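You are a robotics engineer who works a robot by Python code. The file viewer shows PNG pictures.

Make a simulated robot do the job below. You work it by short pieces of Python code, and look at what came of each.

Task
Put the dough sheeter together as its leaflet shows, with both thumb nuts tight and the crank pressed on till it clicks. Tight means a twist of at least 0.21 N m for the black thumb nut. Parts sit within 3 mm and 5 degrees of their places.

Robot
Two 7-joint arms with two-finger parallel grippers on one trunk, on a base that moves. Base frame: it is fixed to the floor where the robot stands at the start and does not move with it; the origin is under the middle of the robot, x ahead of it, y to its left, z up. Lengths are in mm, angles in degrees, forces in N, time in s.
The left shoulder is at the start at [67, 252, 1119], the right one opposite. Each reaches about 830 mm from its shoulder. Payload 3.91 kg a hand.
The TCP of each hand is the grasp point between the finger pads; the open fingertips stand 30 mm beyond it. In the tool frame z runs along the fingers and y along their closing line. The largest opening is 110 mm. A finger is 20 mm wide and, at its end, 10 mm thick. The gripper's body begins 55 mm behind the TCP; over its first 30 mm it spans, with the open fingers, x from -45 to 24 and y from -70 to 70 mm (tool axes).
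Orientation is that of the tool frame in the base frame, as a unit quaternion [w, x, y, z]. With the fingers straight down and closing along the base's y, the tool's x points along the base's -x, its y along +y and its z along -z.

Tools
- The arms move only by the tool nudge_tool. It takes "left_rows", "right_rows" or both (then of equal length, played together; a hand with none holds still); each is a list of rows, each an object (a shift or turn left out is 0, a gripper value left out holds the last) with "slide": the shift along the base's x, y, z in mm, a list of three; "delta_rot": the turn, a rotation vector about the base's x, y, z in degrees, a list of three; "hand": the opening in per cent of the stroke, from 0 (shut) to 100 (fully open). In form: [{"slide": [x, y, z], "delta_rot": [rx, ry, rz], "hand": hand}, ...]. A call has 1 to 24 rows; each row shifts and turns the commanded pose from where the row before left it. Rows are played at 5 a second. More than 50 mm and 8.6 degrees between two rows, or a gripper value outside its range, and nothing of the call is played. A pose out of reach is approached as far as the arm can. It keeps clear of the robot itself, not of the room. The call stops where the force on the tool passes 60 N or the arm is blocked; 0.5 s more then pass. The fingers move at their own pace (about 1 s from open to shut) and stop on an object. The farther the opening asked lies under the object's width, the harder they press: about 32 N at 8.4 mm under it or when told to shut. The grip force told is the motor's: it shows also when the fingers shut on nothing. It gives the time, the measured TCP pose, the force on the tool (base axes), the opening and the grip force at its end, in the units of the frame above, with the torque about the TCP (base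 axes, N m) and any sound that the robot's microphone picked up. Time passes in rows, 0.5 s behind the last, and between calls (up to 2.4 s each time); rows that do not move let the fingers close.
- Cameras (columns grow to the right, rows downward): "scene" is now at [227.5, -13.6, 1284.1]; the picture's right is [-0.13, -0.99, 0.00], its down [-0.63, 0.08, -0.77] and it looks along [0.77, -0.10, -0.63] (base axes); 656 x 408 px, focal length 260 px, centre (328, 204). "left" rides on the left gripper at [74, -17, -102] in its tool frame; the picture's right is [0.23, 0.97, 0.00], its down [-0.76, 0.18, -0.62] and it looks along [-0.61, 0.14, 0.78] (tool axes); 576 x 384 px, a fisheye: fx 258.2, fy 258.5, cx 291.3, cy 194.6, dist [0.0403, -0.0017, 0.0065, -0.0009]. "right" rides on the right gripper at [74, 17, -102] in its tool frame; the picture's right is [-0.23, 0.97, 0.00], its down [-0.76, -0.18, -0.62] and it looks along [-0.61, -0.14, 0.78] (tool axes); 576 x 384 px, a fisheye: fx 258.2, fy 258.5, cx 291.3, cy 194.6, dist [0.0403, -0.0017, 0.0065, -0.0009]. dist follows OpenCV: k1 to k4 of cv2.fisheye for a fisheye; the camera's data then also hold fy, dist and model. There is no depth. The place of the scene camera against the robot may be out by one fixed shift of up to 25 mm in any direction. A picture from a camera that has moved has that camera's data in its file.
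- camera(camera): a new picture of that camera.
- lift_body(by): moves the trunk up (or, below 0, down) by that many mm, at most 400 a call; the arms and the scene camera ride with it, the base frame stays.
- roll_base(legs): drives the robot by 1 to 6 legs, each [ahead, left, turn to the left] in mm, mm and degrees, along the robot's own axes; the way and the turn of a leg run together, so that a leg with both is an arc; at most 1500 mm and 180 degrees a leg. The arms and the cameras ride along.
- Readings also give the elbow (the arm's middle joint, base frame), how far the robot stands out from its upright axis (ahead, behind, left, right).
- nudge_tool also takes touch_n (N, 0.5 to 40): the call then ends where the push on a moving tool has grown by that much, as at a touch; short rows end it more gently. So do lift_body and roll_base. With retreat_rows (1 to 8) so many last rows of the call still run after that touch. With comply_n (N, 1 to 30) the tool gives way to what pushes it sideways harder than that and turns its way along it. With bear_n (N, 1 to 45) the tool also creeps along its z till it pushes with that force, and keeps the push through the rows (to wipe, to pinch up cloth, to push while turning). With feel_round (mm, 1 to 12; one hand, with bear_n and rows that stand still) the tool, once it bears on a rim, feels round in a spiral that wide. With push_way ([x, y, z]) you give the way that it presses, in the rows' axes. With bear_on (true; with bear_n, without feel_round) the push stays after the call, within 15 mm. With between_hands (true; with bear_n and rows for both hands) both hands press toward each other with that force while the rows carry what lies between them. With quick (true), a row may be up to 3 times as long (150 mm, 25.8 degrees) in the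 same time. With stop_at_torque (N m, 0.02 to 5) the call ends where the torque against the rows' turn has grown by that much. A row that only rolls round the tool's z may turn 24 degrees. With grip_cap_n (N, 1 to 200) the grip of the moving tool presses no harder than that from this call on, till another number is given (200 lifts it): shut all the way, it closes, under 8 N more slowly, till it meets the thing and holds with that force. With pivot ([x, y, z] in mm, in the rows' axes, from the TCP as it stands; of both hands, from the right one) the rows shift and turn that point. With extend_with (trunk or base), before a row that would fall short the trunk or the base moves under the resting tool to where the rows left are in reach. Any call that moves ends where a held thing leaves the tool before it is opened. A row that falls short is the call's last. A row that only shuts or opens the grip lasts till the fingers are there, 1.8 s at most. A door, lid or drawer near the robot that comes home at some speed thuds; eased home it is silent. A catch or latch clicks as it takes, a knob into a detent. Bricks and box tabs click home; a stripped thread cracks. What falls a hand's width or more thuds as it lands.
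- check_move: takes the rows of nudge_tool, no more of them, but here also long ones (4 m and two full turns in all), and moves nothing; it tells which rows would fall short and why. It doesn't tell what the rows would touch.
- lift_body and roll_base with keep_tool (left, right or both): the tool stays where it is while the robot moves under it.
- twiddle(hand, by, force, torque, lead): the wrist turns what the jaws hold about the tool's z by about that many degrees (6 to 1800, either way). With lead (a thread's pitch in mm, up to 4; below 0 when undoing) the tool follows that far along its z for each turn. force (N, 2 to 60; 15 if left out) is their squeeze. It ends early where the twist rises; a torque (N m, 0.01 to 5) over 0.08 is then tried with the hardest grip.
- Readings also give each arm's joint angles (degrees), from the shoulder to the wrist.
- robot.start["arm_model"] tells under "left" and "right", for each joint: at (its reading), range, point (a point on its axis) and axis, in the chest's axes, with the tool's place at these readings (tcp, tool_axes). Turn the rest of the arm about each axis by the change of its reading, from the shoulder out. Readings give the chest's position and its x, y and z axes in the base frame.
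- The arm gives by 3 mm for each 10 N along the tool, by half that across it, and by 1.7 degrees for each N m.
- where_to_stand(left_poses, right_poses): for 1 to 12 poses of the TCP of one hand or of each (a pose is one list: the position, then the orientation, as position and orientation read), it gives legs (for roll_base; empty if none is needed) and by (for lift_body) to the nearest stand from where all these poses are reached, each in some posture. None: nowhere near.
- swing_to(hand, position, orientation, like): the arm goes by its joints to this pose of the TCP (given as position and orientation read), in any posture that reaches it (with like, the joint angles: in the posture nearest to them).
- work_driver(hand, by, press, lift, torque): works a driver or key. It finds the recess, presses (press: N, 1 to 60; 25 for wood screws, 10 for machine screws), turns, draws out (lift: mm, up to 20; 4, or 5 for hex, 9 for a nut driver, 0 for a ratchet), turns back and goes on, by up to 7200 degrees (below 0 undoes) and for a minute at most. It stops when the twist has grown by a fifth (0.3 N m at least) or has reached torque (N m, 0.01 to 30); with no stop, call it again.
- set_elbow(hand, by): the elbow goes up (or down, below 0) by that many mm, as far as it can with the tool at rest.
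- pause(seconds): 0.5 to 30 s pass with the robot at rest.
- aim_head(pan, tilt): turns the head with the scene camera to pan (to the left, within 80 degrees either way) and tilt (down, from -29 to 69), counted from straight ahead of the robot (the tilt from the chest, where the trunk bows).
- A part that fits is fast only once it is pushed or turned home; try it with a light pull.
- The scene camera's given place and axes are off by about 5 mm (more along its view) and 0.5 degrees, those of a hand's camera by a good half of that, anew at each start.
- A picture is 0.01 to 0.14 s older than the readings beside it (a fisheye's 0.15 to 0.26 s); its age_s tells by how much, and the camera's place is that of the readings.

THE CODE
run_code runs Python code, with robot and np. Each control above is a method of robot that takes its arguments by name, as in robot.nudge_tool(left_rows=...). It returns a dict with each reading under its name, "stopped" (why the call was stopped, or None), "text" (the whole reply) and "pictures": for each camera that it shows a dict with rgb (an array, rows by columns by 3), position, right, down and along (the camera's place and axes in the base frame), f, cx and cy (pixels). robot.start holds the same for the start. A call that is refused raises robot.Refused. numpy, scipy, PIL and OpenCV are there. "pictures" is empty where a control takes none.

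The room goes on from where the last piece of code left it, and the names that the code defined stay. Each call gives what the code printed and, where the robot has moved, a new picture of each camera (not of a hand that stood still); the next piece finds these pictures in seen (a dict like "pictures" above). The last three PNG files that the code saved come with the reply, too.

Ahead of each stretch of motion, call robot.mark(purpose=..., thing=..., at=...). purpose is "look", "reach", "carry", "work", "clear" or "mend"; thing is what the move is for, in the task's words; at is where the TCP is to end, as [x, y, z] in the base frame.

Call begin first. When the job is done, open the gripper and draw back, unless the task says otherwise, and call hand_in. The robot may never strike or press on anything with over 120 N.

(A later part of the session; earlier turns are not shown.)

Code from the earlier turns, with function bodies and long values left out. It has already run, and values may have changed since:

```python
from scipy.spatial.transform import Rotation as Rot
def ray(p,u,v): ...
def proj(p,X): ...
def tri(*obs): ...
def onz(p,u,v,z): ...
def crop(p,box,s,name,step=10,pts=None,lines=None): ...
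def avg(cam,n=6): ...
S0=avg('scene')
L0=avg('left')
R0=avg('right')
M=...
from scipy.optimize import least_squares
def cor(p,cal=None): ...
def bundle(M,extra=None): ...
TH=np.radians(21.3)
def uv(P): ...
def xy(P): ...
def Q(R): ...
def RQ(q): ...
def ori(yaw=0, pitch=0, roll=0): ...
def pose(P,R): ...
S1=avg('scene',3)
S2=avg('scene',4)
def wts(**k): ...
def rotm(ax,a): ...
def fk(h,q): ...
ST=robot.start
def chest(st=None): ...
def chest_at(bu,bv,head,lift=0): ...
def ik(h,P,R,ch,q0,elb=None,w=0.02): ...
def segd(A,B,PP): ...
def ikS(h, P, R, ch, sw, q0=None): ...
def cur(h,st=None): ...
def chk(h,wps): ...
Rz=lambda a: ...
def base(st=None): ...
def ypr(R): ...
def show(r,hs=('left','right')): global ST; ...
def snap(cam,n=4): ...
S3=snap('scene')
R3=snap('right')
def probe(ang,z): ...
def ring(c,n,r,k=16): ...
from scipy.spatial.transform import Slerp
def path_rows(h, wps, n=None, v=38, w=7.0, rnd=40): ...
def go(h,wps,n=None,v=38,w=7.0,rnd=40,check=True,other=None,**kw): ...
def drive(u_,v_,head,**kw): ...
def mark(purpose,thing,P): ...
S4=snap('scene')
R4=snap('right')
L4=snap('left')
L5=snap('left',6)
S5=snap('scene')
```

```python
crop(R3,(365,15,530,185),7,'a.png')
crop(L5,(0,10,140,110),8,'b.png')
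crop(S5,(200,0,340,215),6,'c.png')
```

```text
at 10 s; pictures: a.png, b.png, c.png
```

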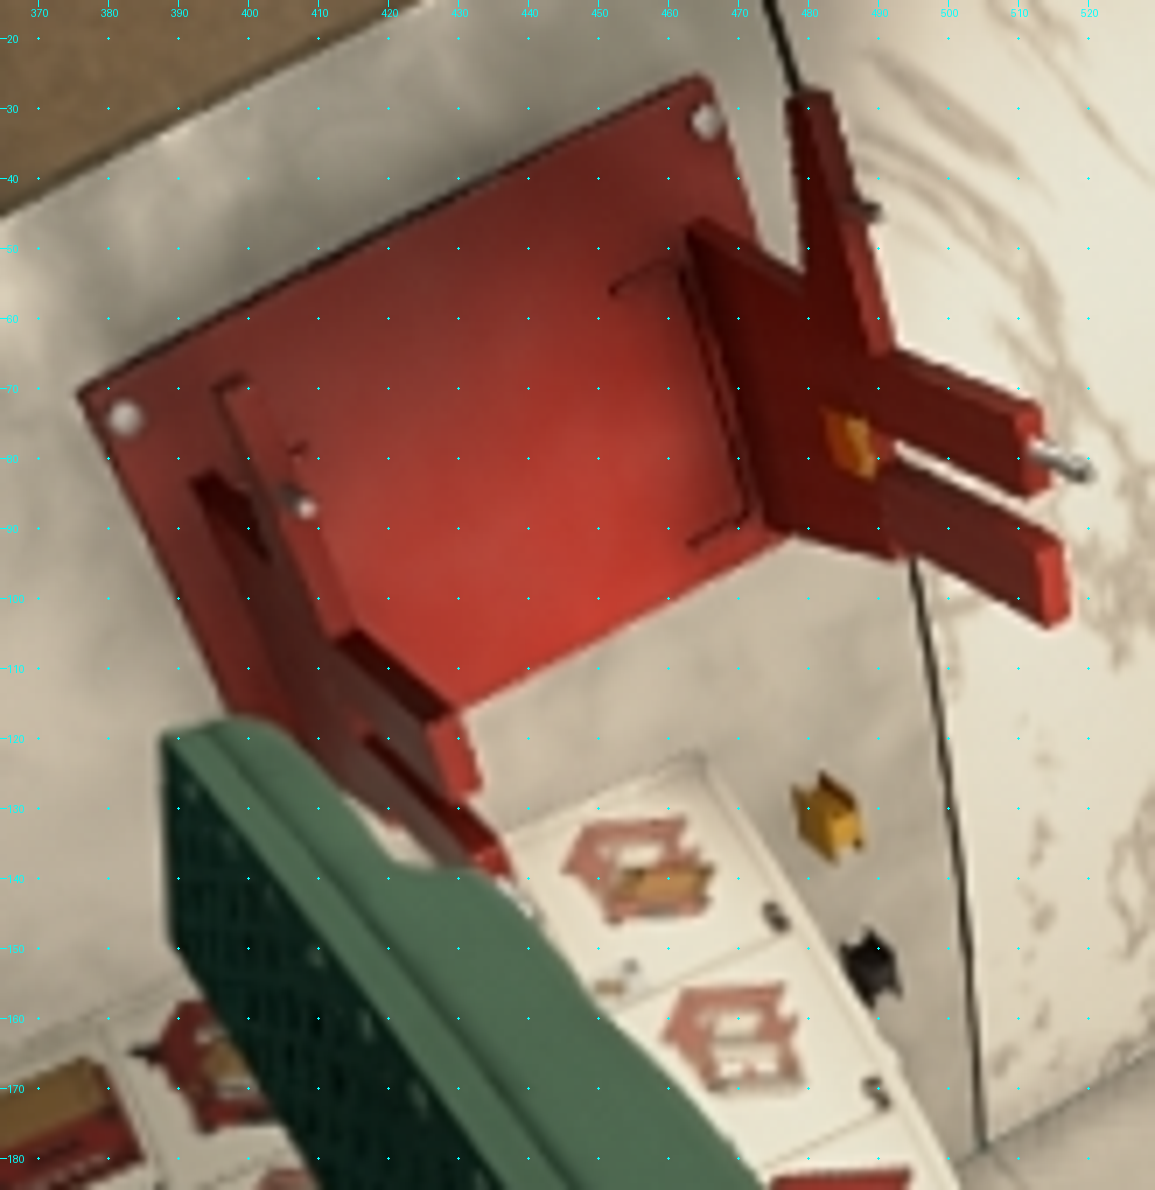

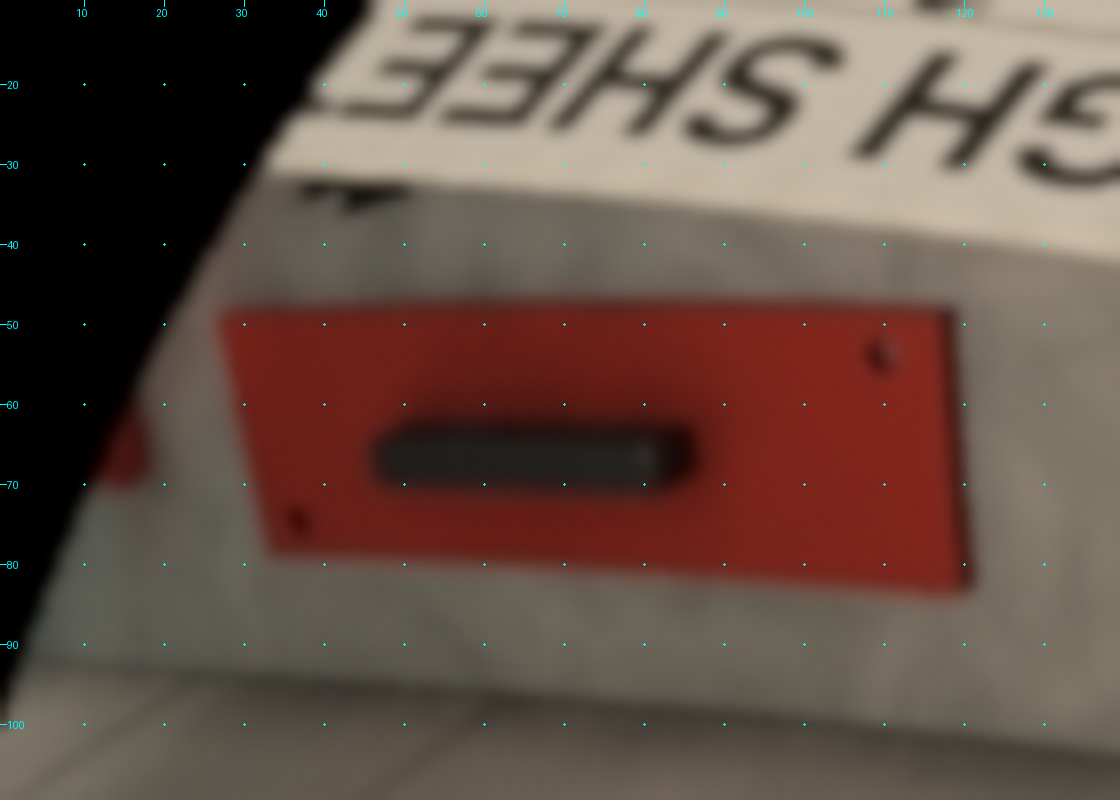

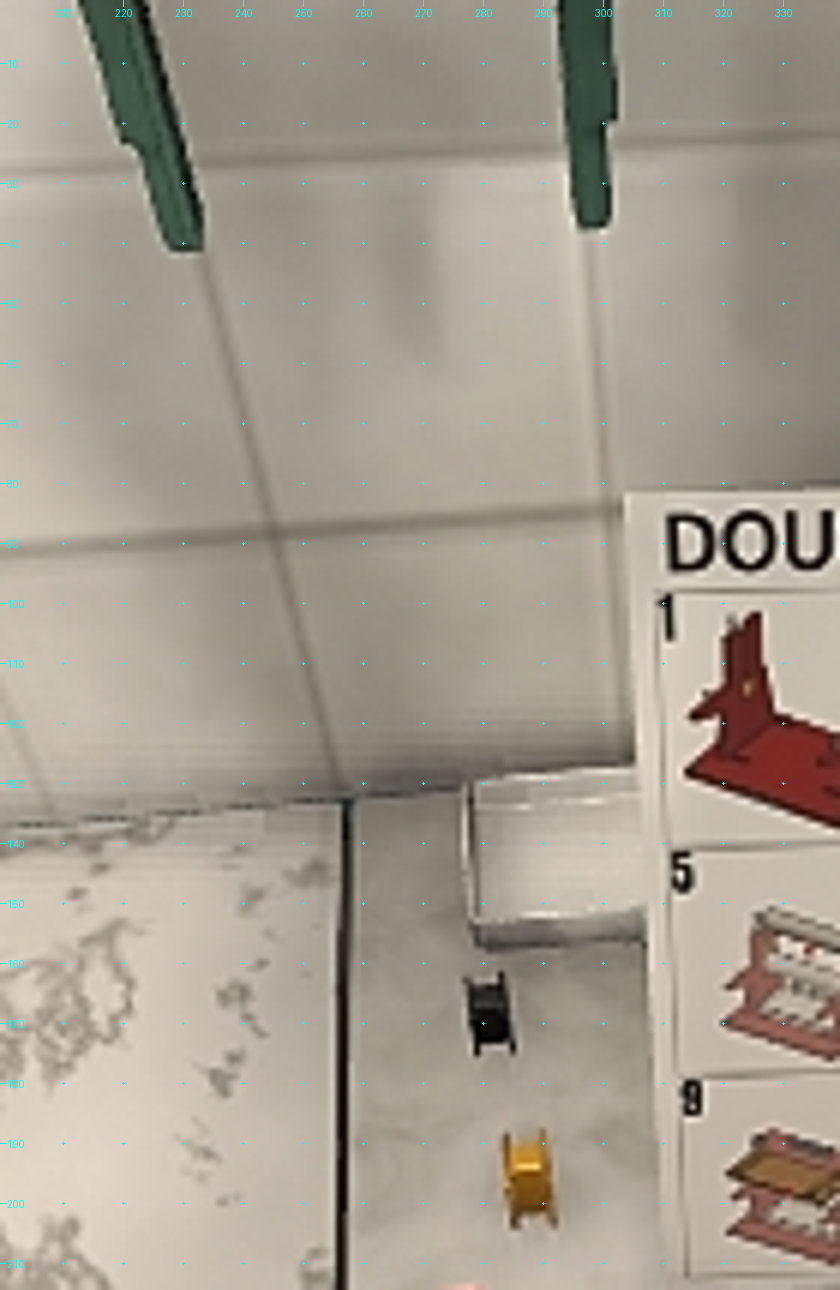

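```python
PICS=dict(S=S0,L=L0,R=R0,S1=S1,S2=S2,S3=S3,S4=S4,S5=S5,R3=R3,R4=R4,L4=L4,L5=L5)
for p in PICS.values(): p['hd']=0.0
def snap(cam,n=4):
    p=avg(cam,n);p['cam']=cam;p['hd']=ST['robot x, y, heading'][2];p['st']=ST;return p
def add(pn,**k):
    for a,b in k.items(): M.setdefault(a,{})[pn]=b
add('S2',studL_top=(184,110),studR_top=(375,73.1),pinL_top=(205,204.4),pinR_top=(388.6,184.2),boltL=(220.2,256.4),boltR=(385.9,235.3),baseFR=(393.3,243.7),baseFL=(213.7,267),postLB_fl=(193.7,110.8),postLB_br=(204.8,97.3),postLB_bl=(196.6,97.5),postLB_fr=(202.4,110.2),postLF_fl=(186.6,136.6),postLF_fr=(196.8,136),postRF_fl=(379.9,120.2),postRF_fr=(389.3,119.7),postRF_br=(382.8,105.5),postRF_bl=(373.9,106),postRB_fl=(370.4,98),postRB_fr=(378.6,97.5),postRB_bl=(365.9,86.2),armR_fl=(389.7,217.3),armR_fr=(398.4,216.4),armL_fr=(209.9,239.1),armL_fl=(200.2,239.9),leafBL=(269.5,146),ribLB=(262,176),ribLF=(261.9,226.8),ribRB=(332.6,169.1),ribRF=(343.1,216.6),trayFL=(239.7,87.7),trayBL=(241.9,67.3),seam=(222.2,72.8))
add('S4',studL_top=(275.5,243.5),studR_top=(423.2,195.8),pinL_top=(285.5,312.3),pinR_top=(434.8,289),boltR=(423.8,313.8),baseFR=(430.5,321),baseFL=(278.8,346.5),postLB_fl=(273.5,230.5),postLB_fr=(281.2,230.2),postLB_br=(280.3,214.5),postLB_bl=(273,214.8),postLF_fl=(274.8,261.2),postLF_fr=(282.8,260.3),postRF_fl=(431,239.8),postRF_fr=(437.5,239),postRF_br=(430,222.8),postRF_bl=(423.7,223.5),postRB_fl=(419,212.8),postRB_fr=(425.5,212.2),postRB_bl=(412.8,199.3),armR_fl=(438.2,319.2),armR_fr=(444.7,318),leafBL=(310.5,215.2),ribLB=(309,251.3),ribLF=(315,305),ribRB=(370.7,242.7),ribRF=(385.2,294.2),leafTR=(504.3,77.5),leafBR=(475.5,207.3))
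add('S5',leafTL=(303.5,81.5),seam=(257.3,132.8),trayFL=(277.8,153),trayBL=(276.7,129.5))
add('R4',holeL=(272.2,70.8),holeR=(205.7,120.7),boardFL=(264.5,52.5),boardBL=(287.3,83.7),boardFR=(191.3,110),nutL=(300.8,106.2),nutR=(260.2,130.7),brassR=(295,50.2),boltRB=(364.3,71.7),baseBR=(363,78),leafBR=(302,130.3),leafTR=(333.7,227.8),rol1L=(301.2,161.7),rol1R=(215.7,186.8),rol2L=(308.2,182.7),bridgeFR=(309.5,209.2),bridgeBR=(320.5,222.5),bridgeHR=(322.7,218.2))
add('L4',boltRB=(220,42.8),baseBR=(217.3,49.2),studR_top=(192.5,30.7),postRB_fr=(193.2,20.8),postRB_fl=(199.5,19.8),postRF_br=(190.7,10.7),postLB_bl=(344,14.2),leafBL=(305.3,67.5),brassL=(330,91.5),blackL=(336.7,127),trayFL=(340.5,145.5),trayBL=(341.2,177))
add('R3',boltR=(382.4,74.2),boltL=(465.5,31.8),baseFR=(375.5,70.8),baseFL=(465.4,25.2),pinR_top=(408.4,87.1),pinL_top=(489.5,44.6),studL_top=(519.9,81.5),postLB_fl=(516.1,91.6),postLB_br=(514.1,104.2),postLB_bl=(517.5,102.5),postLF_fl=(512.8,71.9),postRF_fl=(429.9,116.2),postRF_br=(429.5,129.1),postRF_bl=(433.5,126.9),postRF_fr=(425.8,118.5),leafBL=(464.5,121.6),armL_fl=(482.9,27.6),rol1L=(343,199.7),rol1R=(262.8,219.7),rol2L=(347.5,216.3))
add('L5',leafTL=(223.3,57.3),seam=(315.5,135.3),blackL=(305.8,40),trayFL=(300,69.8),trayBL=(287.5,123.8),bridgeFR=(26.9,49),bridgeBR=(33.3,78.9),bridgeHR=(36.8,74.6))
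add('S',leafTL=(133.9,96.9),leafTR=(339.5,77.1),leafBR=(359.5,200.5),seam=(119,181.7),rol1L=(362.3,173.8),rol1R=(453.3,163.7),rol2L=(354,160),boardFR=(496.7,230))
add('R',holeR=(254,187),boardFR=(238.3,176))
CAL={'scene':np.zeros(9),'left':np.zeros(6),'right':np.zeros(6)}
SIG={'scene':np.array([3,3,5,.4,.4,.4,14,14,14]),'left':np.array([2,2,3,.25,.25,.25]),'right':np.array([2,2,3,.25,.25,.25])}
def cor(p,cal=None):
    c=(cal or CAL)[p['cam']]
    Rm=np.stack([p['right'],p['down'],p['along']],1)
    U,_,Vt=np.linalg.svd(Rm);Rm=U@Vt
    q=dict(p);q['position']=np.array(p['position'])+Rm@c[:3]
    if len(c)>6: q['position']=q['position']+rotm((0,0,1),np.radians(p.get('hd',0)))@c[6:9]
    R2=Rm@Rot.from_rotvec(np.radians(c[3:6])).as_matrix()
    q['right'],q['down'],q['along']=R2.T
    return q
def toolpt(h,t,st=None):
    p,R=cur(h,st);return p+R.apply(t)
KNOWN=[('S1',toolpt('left',(7,60,30),robot.start),(287.9,281.9),2.),('S1',toolpt('left',(7,-60,30),robot.start),(459.9,316.7),2.),('S5',toolpt('left',(7,60,30)),(230.5,41.2),1.),('S5',toolpt('left',(7,-60,30)),(298.2,37.2),1.)]
def bundle(M,verbose=True):
    names=[k for k in M if len(M[k])>1];X0=np.array([tri(*[(cor(PICS[c]),*uv_) for c,uv_ in M[k].items()])[0] for k in names])
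    sl={'scene':slice(0,9),'left':slice(9,15),'right':slice(15,21)}
    obs={pn:([i for i,k in enumerate(names) if pn in M[k]]) for pn in PICS}
    obs={pn:(idx,np.array([M[names[i]][pn] for i in idx])) for pn,idx in obs.items() if idx}
    def f(x):
        cal={c:x[s] for c,s in sl.items()};X=x[21:].reshape(-1,3)
        r=[cal[c]/SIG[c] for c in cal]
        for pn,(idx,o) in obs.items(): r.append(((proj(cor(PICS[pn],cal),X[idx])-o)/0.4).ravel())
        for pn,P,o,sg in KNOWN: r.append((proj(cor(PICS[pn],cal),P)[0]-o)/sg)
        return np.concatenate(r)
    s=least_squares(f,np.concatenate([np.concatenate([CAL[c] for c in sl]),X0.ravel()]),loss='soft_l1',f_scale=1.5,x_scale='jac',max_nfev=30)
    sd=np.sqrt(np.diag(np.linalg.inv(s.jac.T@s.jac)))
    for c in sl: CAL[c]=s.x[sl[c]]; print(c,CAL[c].round(2),'+-',sd[sl[c]].round(2))
    X=dict(zip(names,s.x[21:].reshape(-1,3)))
    print('known',s.fun[-2*len(KNOWN):])
    if verbose:
        for i,k in enumerate(X): print(k,uv(X[k]),sd[21+3*i:24+3*i].round(1),{c:round(float(np.linalg.norm(proj(cor(PICS[c]),X[k])[0]-o)),1) for c,o in M[k].items()})
    return X
X=bundle(M)
```

```text
scene [ 7.4  -1.25  9.48  0.05  0.24 -0.57  8.04 -0.1  -8.18] +- [1.58 1.63 1.38 0.09 0.07 0.05 1.74 1.53 1.79]
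left [-0.65  3.51  2.96 -0.07  0.25  0.2 ] +- [0.96 1.27 1.46 0.1  0.09 0.07]
right [-0.96 -0.84  1.48  0.11  0.04  0.11] +- [1.35 1.24 1.67 0.09 0.11 0.06]
known [ 0.45 -0.22 -0.52 -0.18  1.3   0.15  0.62  0.21]
studL_top [ 491.7   46.5 1072.2] [1.4 1.  1.2] {'S': 0.6, 'L': 0.2, 'R': 0.7, 'S2': 0.2, 'S4': 0.2, 'R3': 0.4}
studR_top [ 540.7 -186.3 1072.4] [1.6 0.9 1.2] {'S': 0.1, 'L': 0.4, 'S2': 0.2, 'S4': 0.5, 'L4': 0.5}
pinL_top [422.9  47.4 986.4] [1.4 1.1 1.6] {'S': 0.6, 'L': 0.3, 'R': 0.4, 'S2': 0.9, 'S4': 0.3, 'R3': 0.5}
pinR_top [ 420.3 -184.7  988.1] [1.6 0.9 1.5] {'S': 0.6, 'L': 0.5, 'R': 0.6, 'S2': 0.4, 'S4': 0.2, 'R3': 1.0}
boltR [ 410.1 -201.6  867. ] [1.6 1.  1.9] {'S': 0.4, 'L': 1.2, 'R': 0.1, 'S2': 0.3, 'S4': 0.3, 'R3': 0.6}
boltL [412.4  64.3 869. ] [1.5 1.6 2.4] {'L': 0.9, 'R': 0.5, 'S2': 0.4, 'R3': 0.5}
baseFR [ 396.7 -212.5  858.5] [1.7 1.  2. ] {'S': 0.1, 'R': 0.7, 'S2': 0.3, 'S4': 0.1, 'R3': 0.5}
holeL [ 451.4 -398.9  861.9] [1.9 1.2 2.2] {'S': 0.3, 'L': 0.3, 'R': 0.2, 'R4': 0.1}
boardFL [ 403.  -387.5  858.2] [1.9 1.2 2.1] {'S': 0.2, 'L': 0.1, 'R': 0.3, 'R4': 0.2}
boardBL [ 501.7 -388.   856. ] [2.1 1.2 2.2] {'S': 0.1, 'L': 0.2, 'R': 0.6, 'R4': 0.4}
nutR [ 565.2 -523.1  867.5] [2.5 1.5 2.5] {'S': 0.6, 'L': 0.5, 'R': 0.3, 'R4': 0.5}
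nutL [ 570.5 -391.8  868. ] [2.3 1.2 2.4] {'S': 0.3, 'R': 0.4, 'R4': 0.4}
brassR [ 438.4 -321.   880.8] [1.9 1.1 2.1] {'S': 1.6, 'L': 0.5, 'R': 0.8, 'R4': 0.3}
brassL [738.7  36.2 879.5] [1.8 1.5 2. ] {'S': 0.4, 'L': 0.2, 'R': 0.8, 'L4': 0.3}
blackL [841.8  47.9 870.8] [1.5 1.2 1.8] {'S': 0.4, 'L': 0.2, 'R': 1.8, 'L4': 0.3, 'L5': 0.3}
leafBL [679.1 -15.5 852.3] [1.7 1.3 1.8] {'S': 0.3, 'L': 1.0, 'R': 0.4, 'S2': 0.4, 'S4': 0.4, 'L4': 0.3, 'R3': 0.2}
postLB_fl [ 527.8   51.2 1047.9] [1.5 1.2 1.3] {'S': 0.1, 'L': 1.0, 'R': 0.4, 'S2': 0.5, 'S4': 0.4, 'R3': 0.7}
postLB_br [ 556.3   40.  1047.8] [1.5 1.1 1.3] {'S': 0.4, 'L': 0.4, 'R': 0.4, 'S2': 0.4, 'S4': 0.1, 'R3': 0.9}
postRF_fl [ 475.7 -180.5 1046.9] [1.6 0.9 1.3] {'S': 0.4, 'L': 0.4, 'R': 0.6, 'S2': 1.3, 'S4': 0.2, 'R3': 0.8}
postRF_br [ 504.8 -191.  1047.1] [1.6 0.9 1.3] {'S': 0.4, 'L': 0.5, 'R': 1.8, 'S2': 0.3, 'S4': 0.1, 'L4': 0.7, 'R3': 0.5}
armR_fl [ 381.3 -178.7  969.9] [1.6 0.9 1.7] {'S': 0.7, 'L': 0.9, 'R': 0.8, 'S2': 0.2, 'S4': 1.0}
armL_fr [383.2  42.4 970.3] [1.4 1.2 1.8] {'S': 0.2, 'L': 0.4, 'R': 1.1, 'S2': 0.2}
baseFL [399.7  76.4 860.4] [1.5 1.4 2.7] {'S2': 0.3, 'S4': 0.4, 'R3': 0.4}
postLB_bl [ 557.1   51.1 1048.3] [1.5 1.1 1.2] {'S2': 0.3, 'S4': 0.1, 'L4': 0.7, 'R3': 0.8}
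postLB_fr [ 526.8   39.9 1048.1] [1.7 1.2 1.5] {'S2': 0.1, 'S4': 0.2}
postLF_fl [ 478.4   51.9 1046.8] [1.5 1.1 1.4] {'S2': 0.1, 'S4': 0.2, 'R3': 0.5}
postLF_fr [ 477.6   40.5 1046.9] [1.5 1.1 1.4] {'S2': 0.1, 'S4': 0.1}
postRF_fr [ 476.3 -191.3 1046.3] [1.8 1.  1.5] {'S2': 0.2, 'S4': 0.3, 'R3': 0.8}
postRF_bl [ 505.5 -180.2 1047.2] [1.8 1.1 1.4] {'S2': 0.9, 'S4': 0.5, 'R3': 0.5}
postRB_fl [ 525.2 -179.9 1047.1] [1.6 1.  1.3] {'S2': 0.3, 'S4': 0.6, 'L4': 0.1}
postRB_fr [ 524.  -190.7 1047.7] [1.7 1.  1.3] {'S2': 0.2, 'S4': 0.5, 'L4': 0.2}
postRB_bl [ 552.3 -179.8 1048.6] [2.2 1.  1.6] {'S2': 0.0, 'S4': 0.0}
armR_fr [ 380.  -189.2  971.4] [1.8 1.1 2.2] {'S2': 0.1, 'S4': 0.1}
armL_fl [387.7  56.1 964.9] [1.9 2.5 3.7] {'S2': 0.2, 'R3': 0.4}
ribLB [575.1   0.1 866.6] [2.4 1.6 3.2] {'S2': 0.3, 'S4': 0.3}
ribLF [460.1   2.  863.2] [1.9 1.4 3.2] {'S2': 0.4, 'S4': 0.4}
ribRB [ 575.3 -140.4  864.4] [2.8 1.2 3.3] {'S2': 0.0, 'S4': 0.0}
ribRF [ 457.3 -138.8  867.3] [2.1 1.1 3.1] {'S2': 0.1, 'S4': 0.1}
trayFL [894.5  52.6 873.9] [1.8 1.4 1.9] {'S2': 0.4, 'S5': 0.2, 'L4': 1.0, 'L5': 1.2}
trayBL [1002.8   52.3  873.8] [1.9 1.5 2.1] {'S2': 0.3, 'S5': 0.3, 'L4': 0.3, 'L5': 0.2}
seam [1027.5  116.5  850.3] [1.9 1.6 2. ] {'S2': 0.2, 'S5': 0.3, 'L5': 0.1, 'S': 0.3}
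leafTR [ 776.4 -442.3 1117.5] [3.7 1.6 1.8] {'S4': 1.0, 'R4': 2.2, 'S': 0.2}
leafBR [ 634.6 -431.1  858.2] [2.5 1.4 2.5] {'S4': 0.2, 'R4': 0.0, 'S': 0.3}
leafTL [ 829.3  -29.4 1114.5] [1.5 1.1 1.3] {'S5': 0.5, 'L5': 0.3, 'S': 0.5}
holeR [ 450.3 -632.   858.9] [3.2 2.3 5. ] {'R4': 0.4, 'R': 0.4}
boardFR [ 400.  -642.5  860.1] [2.3 1.9 2.5] {'R4': 0.3, 'S': 0.1, 'R': 0.4}
boltRB [ 580.8 -204.1  862.4] [1.8 1.2 3.4] {'R4': 0.0, 'L4': 0.0}
baseBR [ 594.6 -214.8  860.1] [1.9 1.2 3.4] {'R4': 0.0, 'L4': 0.0}
rol1L [ 706.  -484.2  881.5] [3.  1.5 2.7] {'R4': 0.6, 'R3': 0.5, 'S': 0.2}
rol1R [ 628.  -756.1  880.6] [3.3 2.3 2.8] {'R4': 0.2, 'R3': 0.4, 'S': 0.2}
rol2L [ 782.4 -506.8  880.3] [3.5 1.5 2.9] {'R4': 0.3, 'R3': 0.4, 'S': 0.1}
bridgeFR [ 902.6 -575.3  851.3] [2.7 2.1 2.6] {'R4': 0.3, 'L5': 0.2}
bridgeBR [ 977.7 -574.7  853.5] [3.  2.1 2.7] {'R4': 0.2, 'L5': 0.1}
bridgeHR [ 966.7 -558.7  851.7] [2.9 2.1 2.7] {'R4': 0.2, 'L5': 0.1}
at 10 s; pictures: none, as the robot has not moved
```

```python
for n,q in dict(BR=(187,105.5),FRx=(189.8,55),Fm=(240,56.3),FL=(300,69.8),BL=(287.5,123.8)).items(): print(n,uv(onz(cor(L5),*q,874)))
mark('reach','tray',(895,10,890))
go('left',[((850,75,1205),ori(35,3),36),((860,80,1140),ori(90,0),36)])
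show(robot.lift_body(by=-120))
L6=snap('left',6);S6=snap('scene')
crop(L6,(100,0,476,240),3.5,'a.png')
```

```text
BR [1000.8 -144.8  874. ]
FRx [ 901.1 -142.2  874. ]
Fm [891.2 -53.6 874. ]
FL [894.3  50.5 874. ]
BL [1002.8   52.5  874. ]
t 13.0 stopped: None base (np.float64(198.4), np.float64(33.4), np.float64(-21.6)) chest [ 187.1   42.8 1257.8] [0.989, -0.0028, -0.1478] trunk [-509.0, 6.0]
  left [ 860.6   78.1 1141.1] ypr [90.  -0.2  0.1] F [-0.4  0.6 -0.2] T [0.0, 0.01, 0.01] w 36.4 g 0.0 q [116.3, 26.3, -114.7, 53.6, -67.2, 86.7, -45.3] elb [ 622.1  273.8 1339.2]
  !! left joints allow a turn about the tool's z of: [120.0, -220.0]
t 15.0 stopped: None base (np.float64(198.3), np.float64(33.5), np.float64(-21.6)) chest [ 242.5   20.4 1133.8] [0.8846, -0.0025, -0.4663] trunk [-389.0, 126.0]
  left [ 859.1   78.9 1023.5] ypr [90.1  0.2 -0. ] F [-0.2  0.7  0. ] T [0.04, -0.03, 0.01] w 36.4 g 0.0 q [123.4, 39.0, -83.7, 75.8, -88.2, 100.5, -31.2] elb [ 678.5  321.3 1155.3]
  right [ 428.6 -326.2 1305.6] ypr [-21.5   0.    0.1] F [ 0.4 -0.7 -0.2] T [0.0, 0.0, 0.01] w 110.2 g 0.0 q [14.6, 138.4, 55.8, 98.1, -35.4, 107.4, -132.3] elb [ 164.9 -437.7 1379.3]
at 15 s; pictures: scene, right, left, a.png
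```

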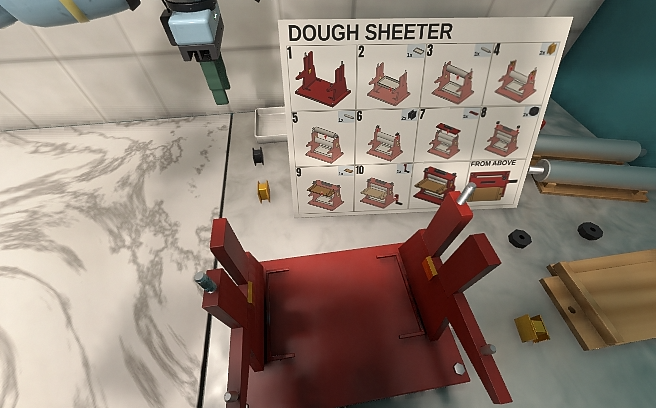

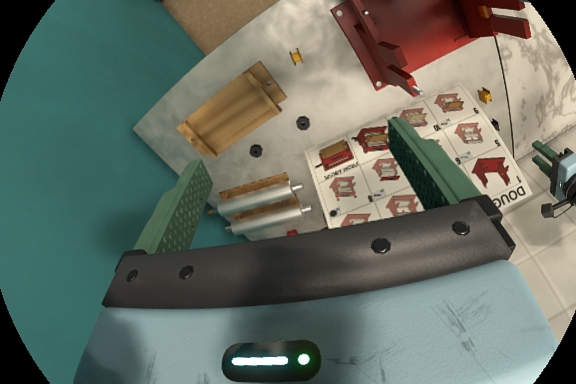

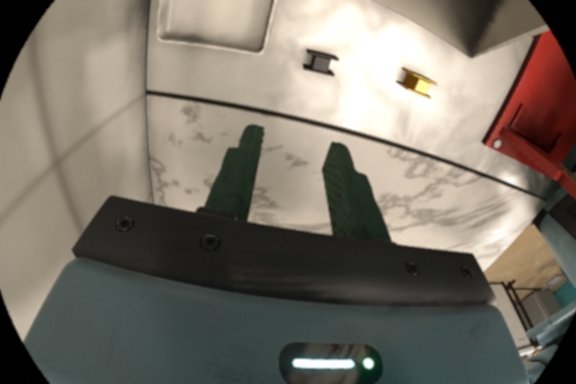

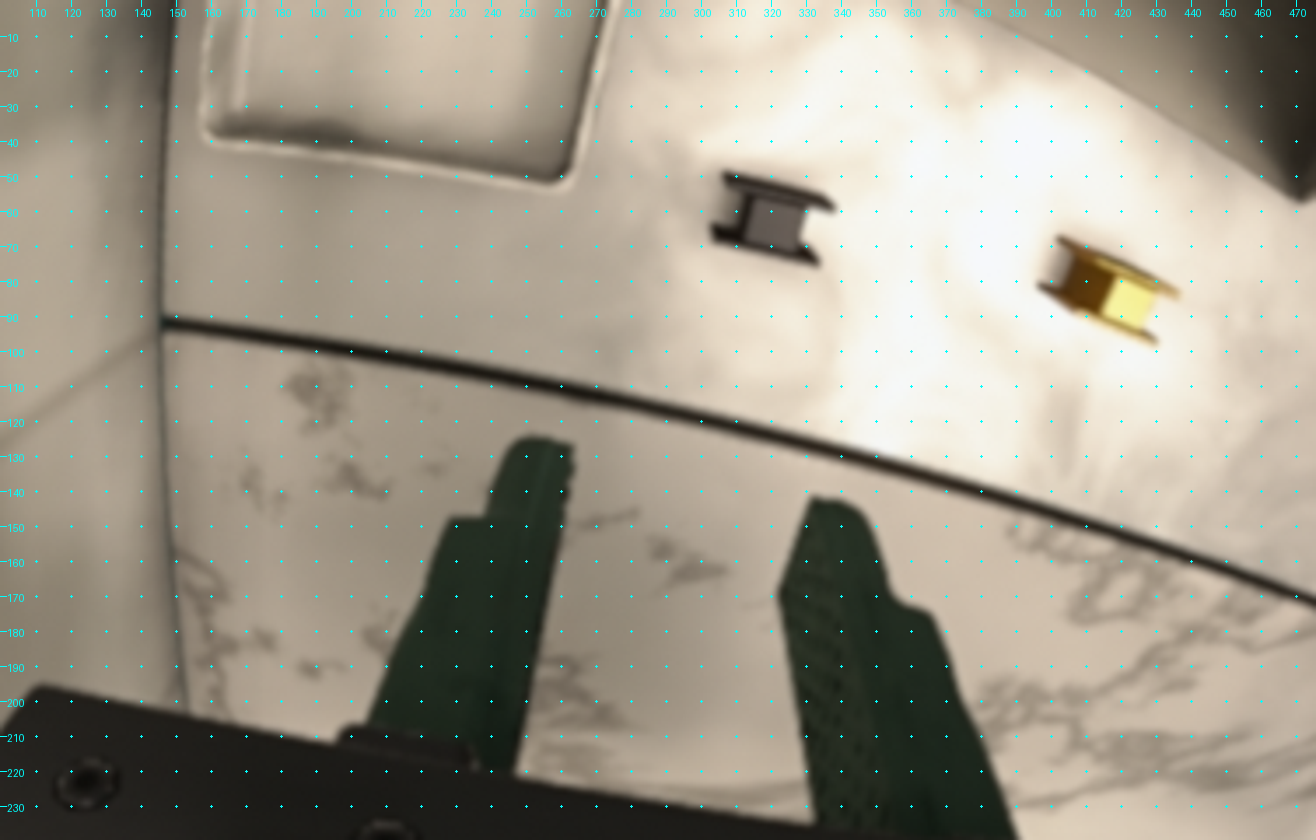

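```python
R6=snap('right')
crop(S6,(150,0,320,215),6,'a.png')
crop(S6,(180,205,320,408),6,'b.png')
crop(S6,(385,170,615,408),5.5,'c.png')
```

```text
at 15 s; pictures: a.png, b.png, c.png
```

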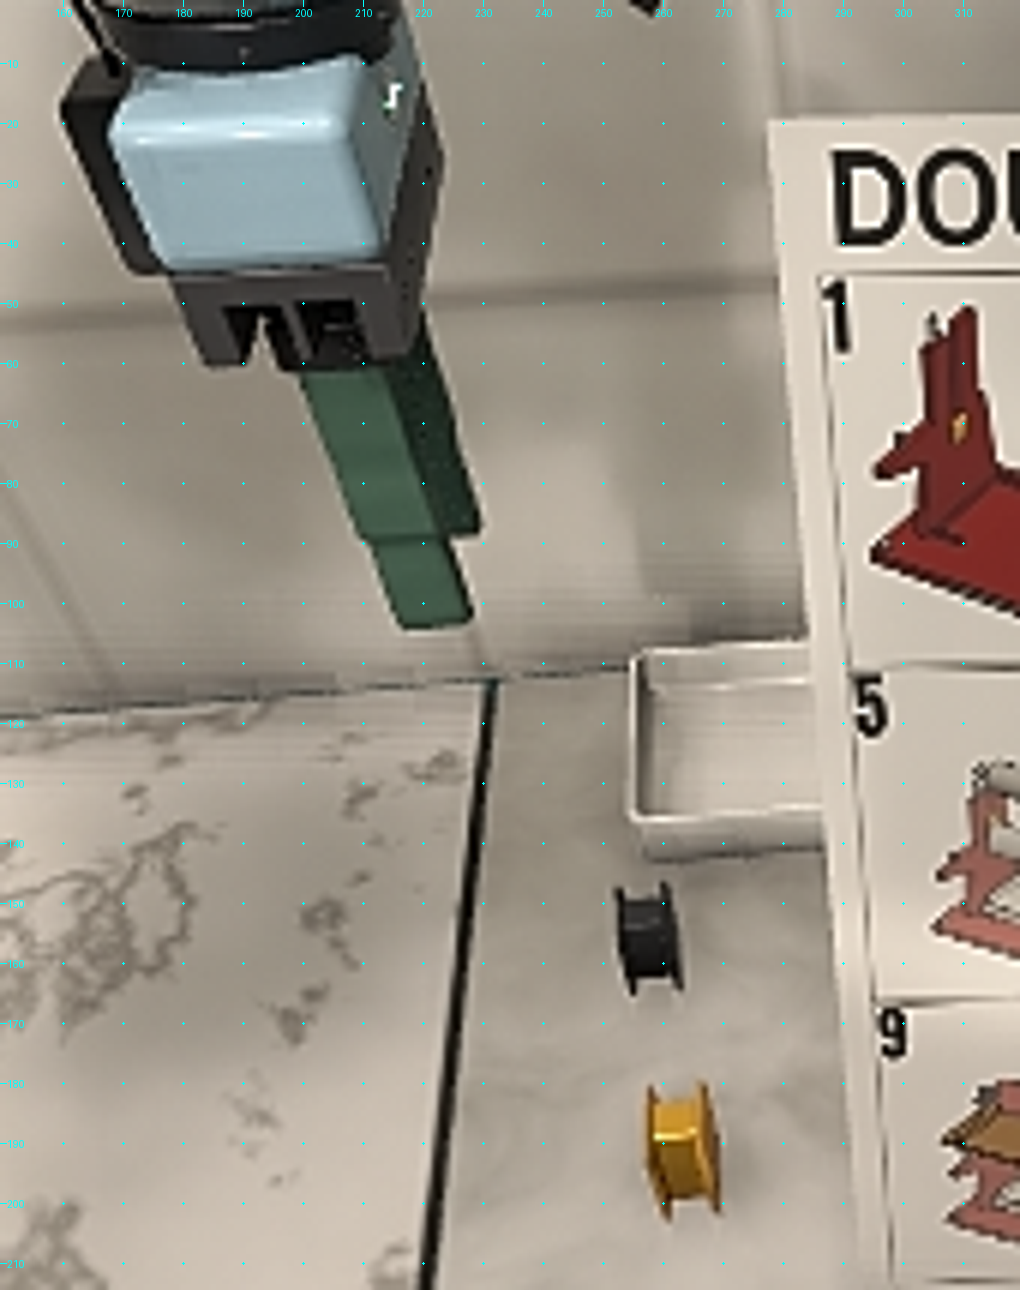

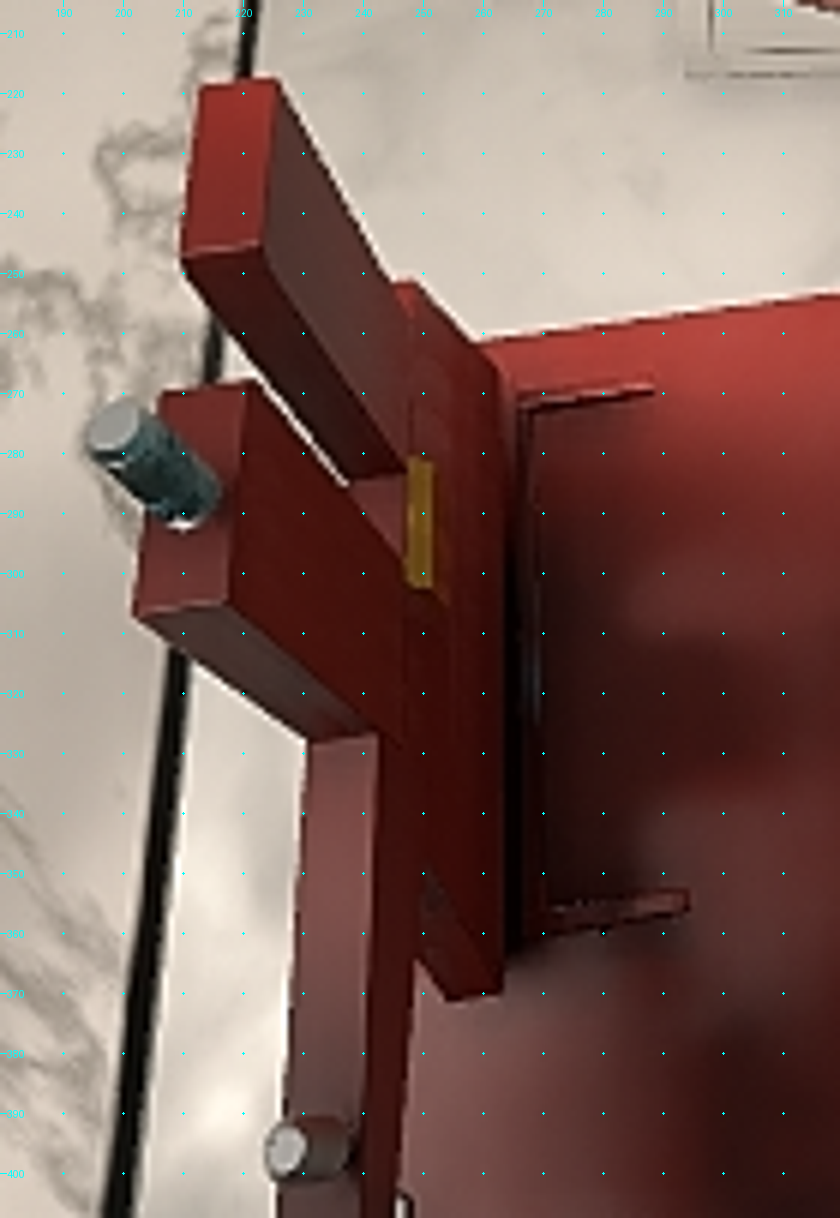

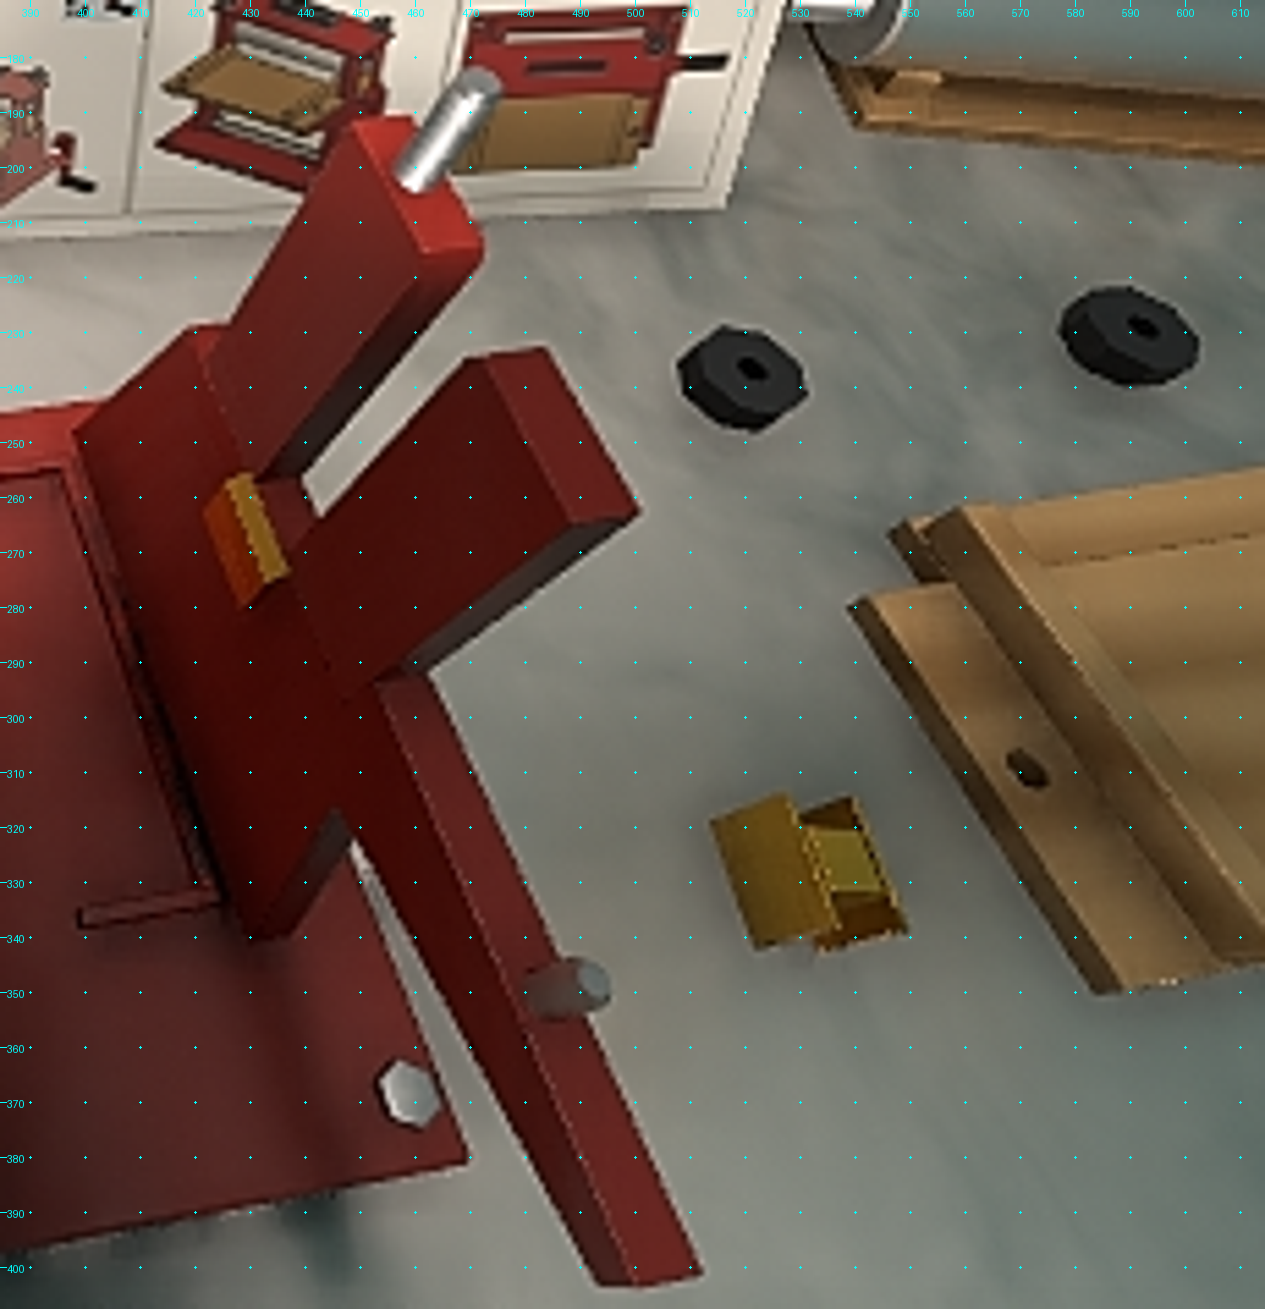

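```python
crop(S6,(280,35,430,215),8,'a.png',step=0)
crop(S6,(405,35,570,215),8,'b.png',step=0)
crop(cor(R6),(500,120,576,240),9,'c.png',pts=[toolpt('left',t) for t in [(0,0,0),(74,-17,-102),(100,-17,-102),(100,-17,-130),(74,-17,-130),(0,0,30)]])
```

```text
at 15 s; pictures: a.png, b.png, c.png
```

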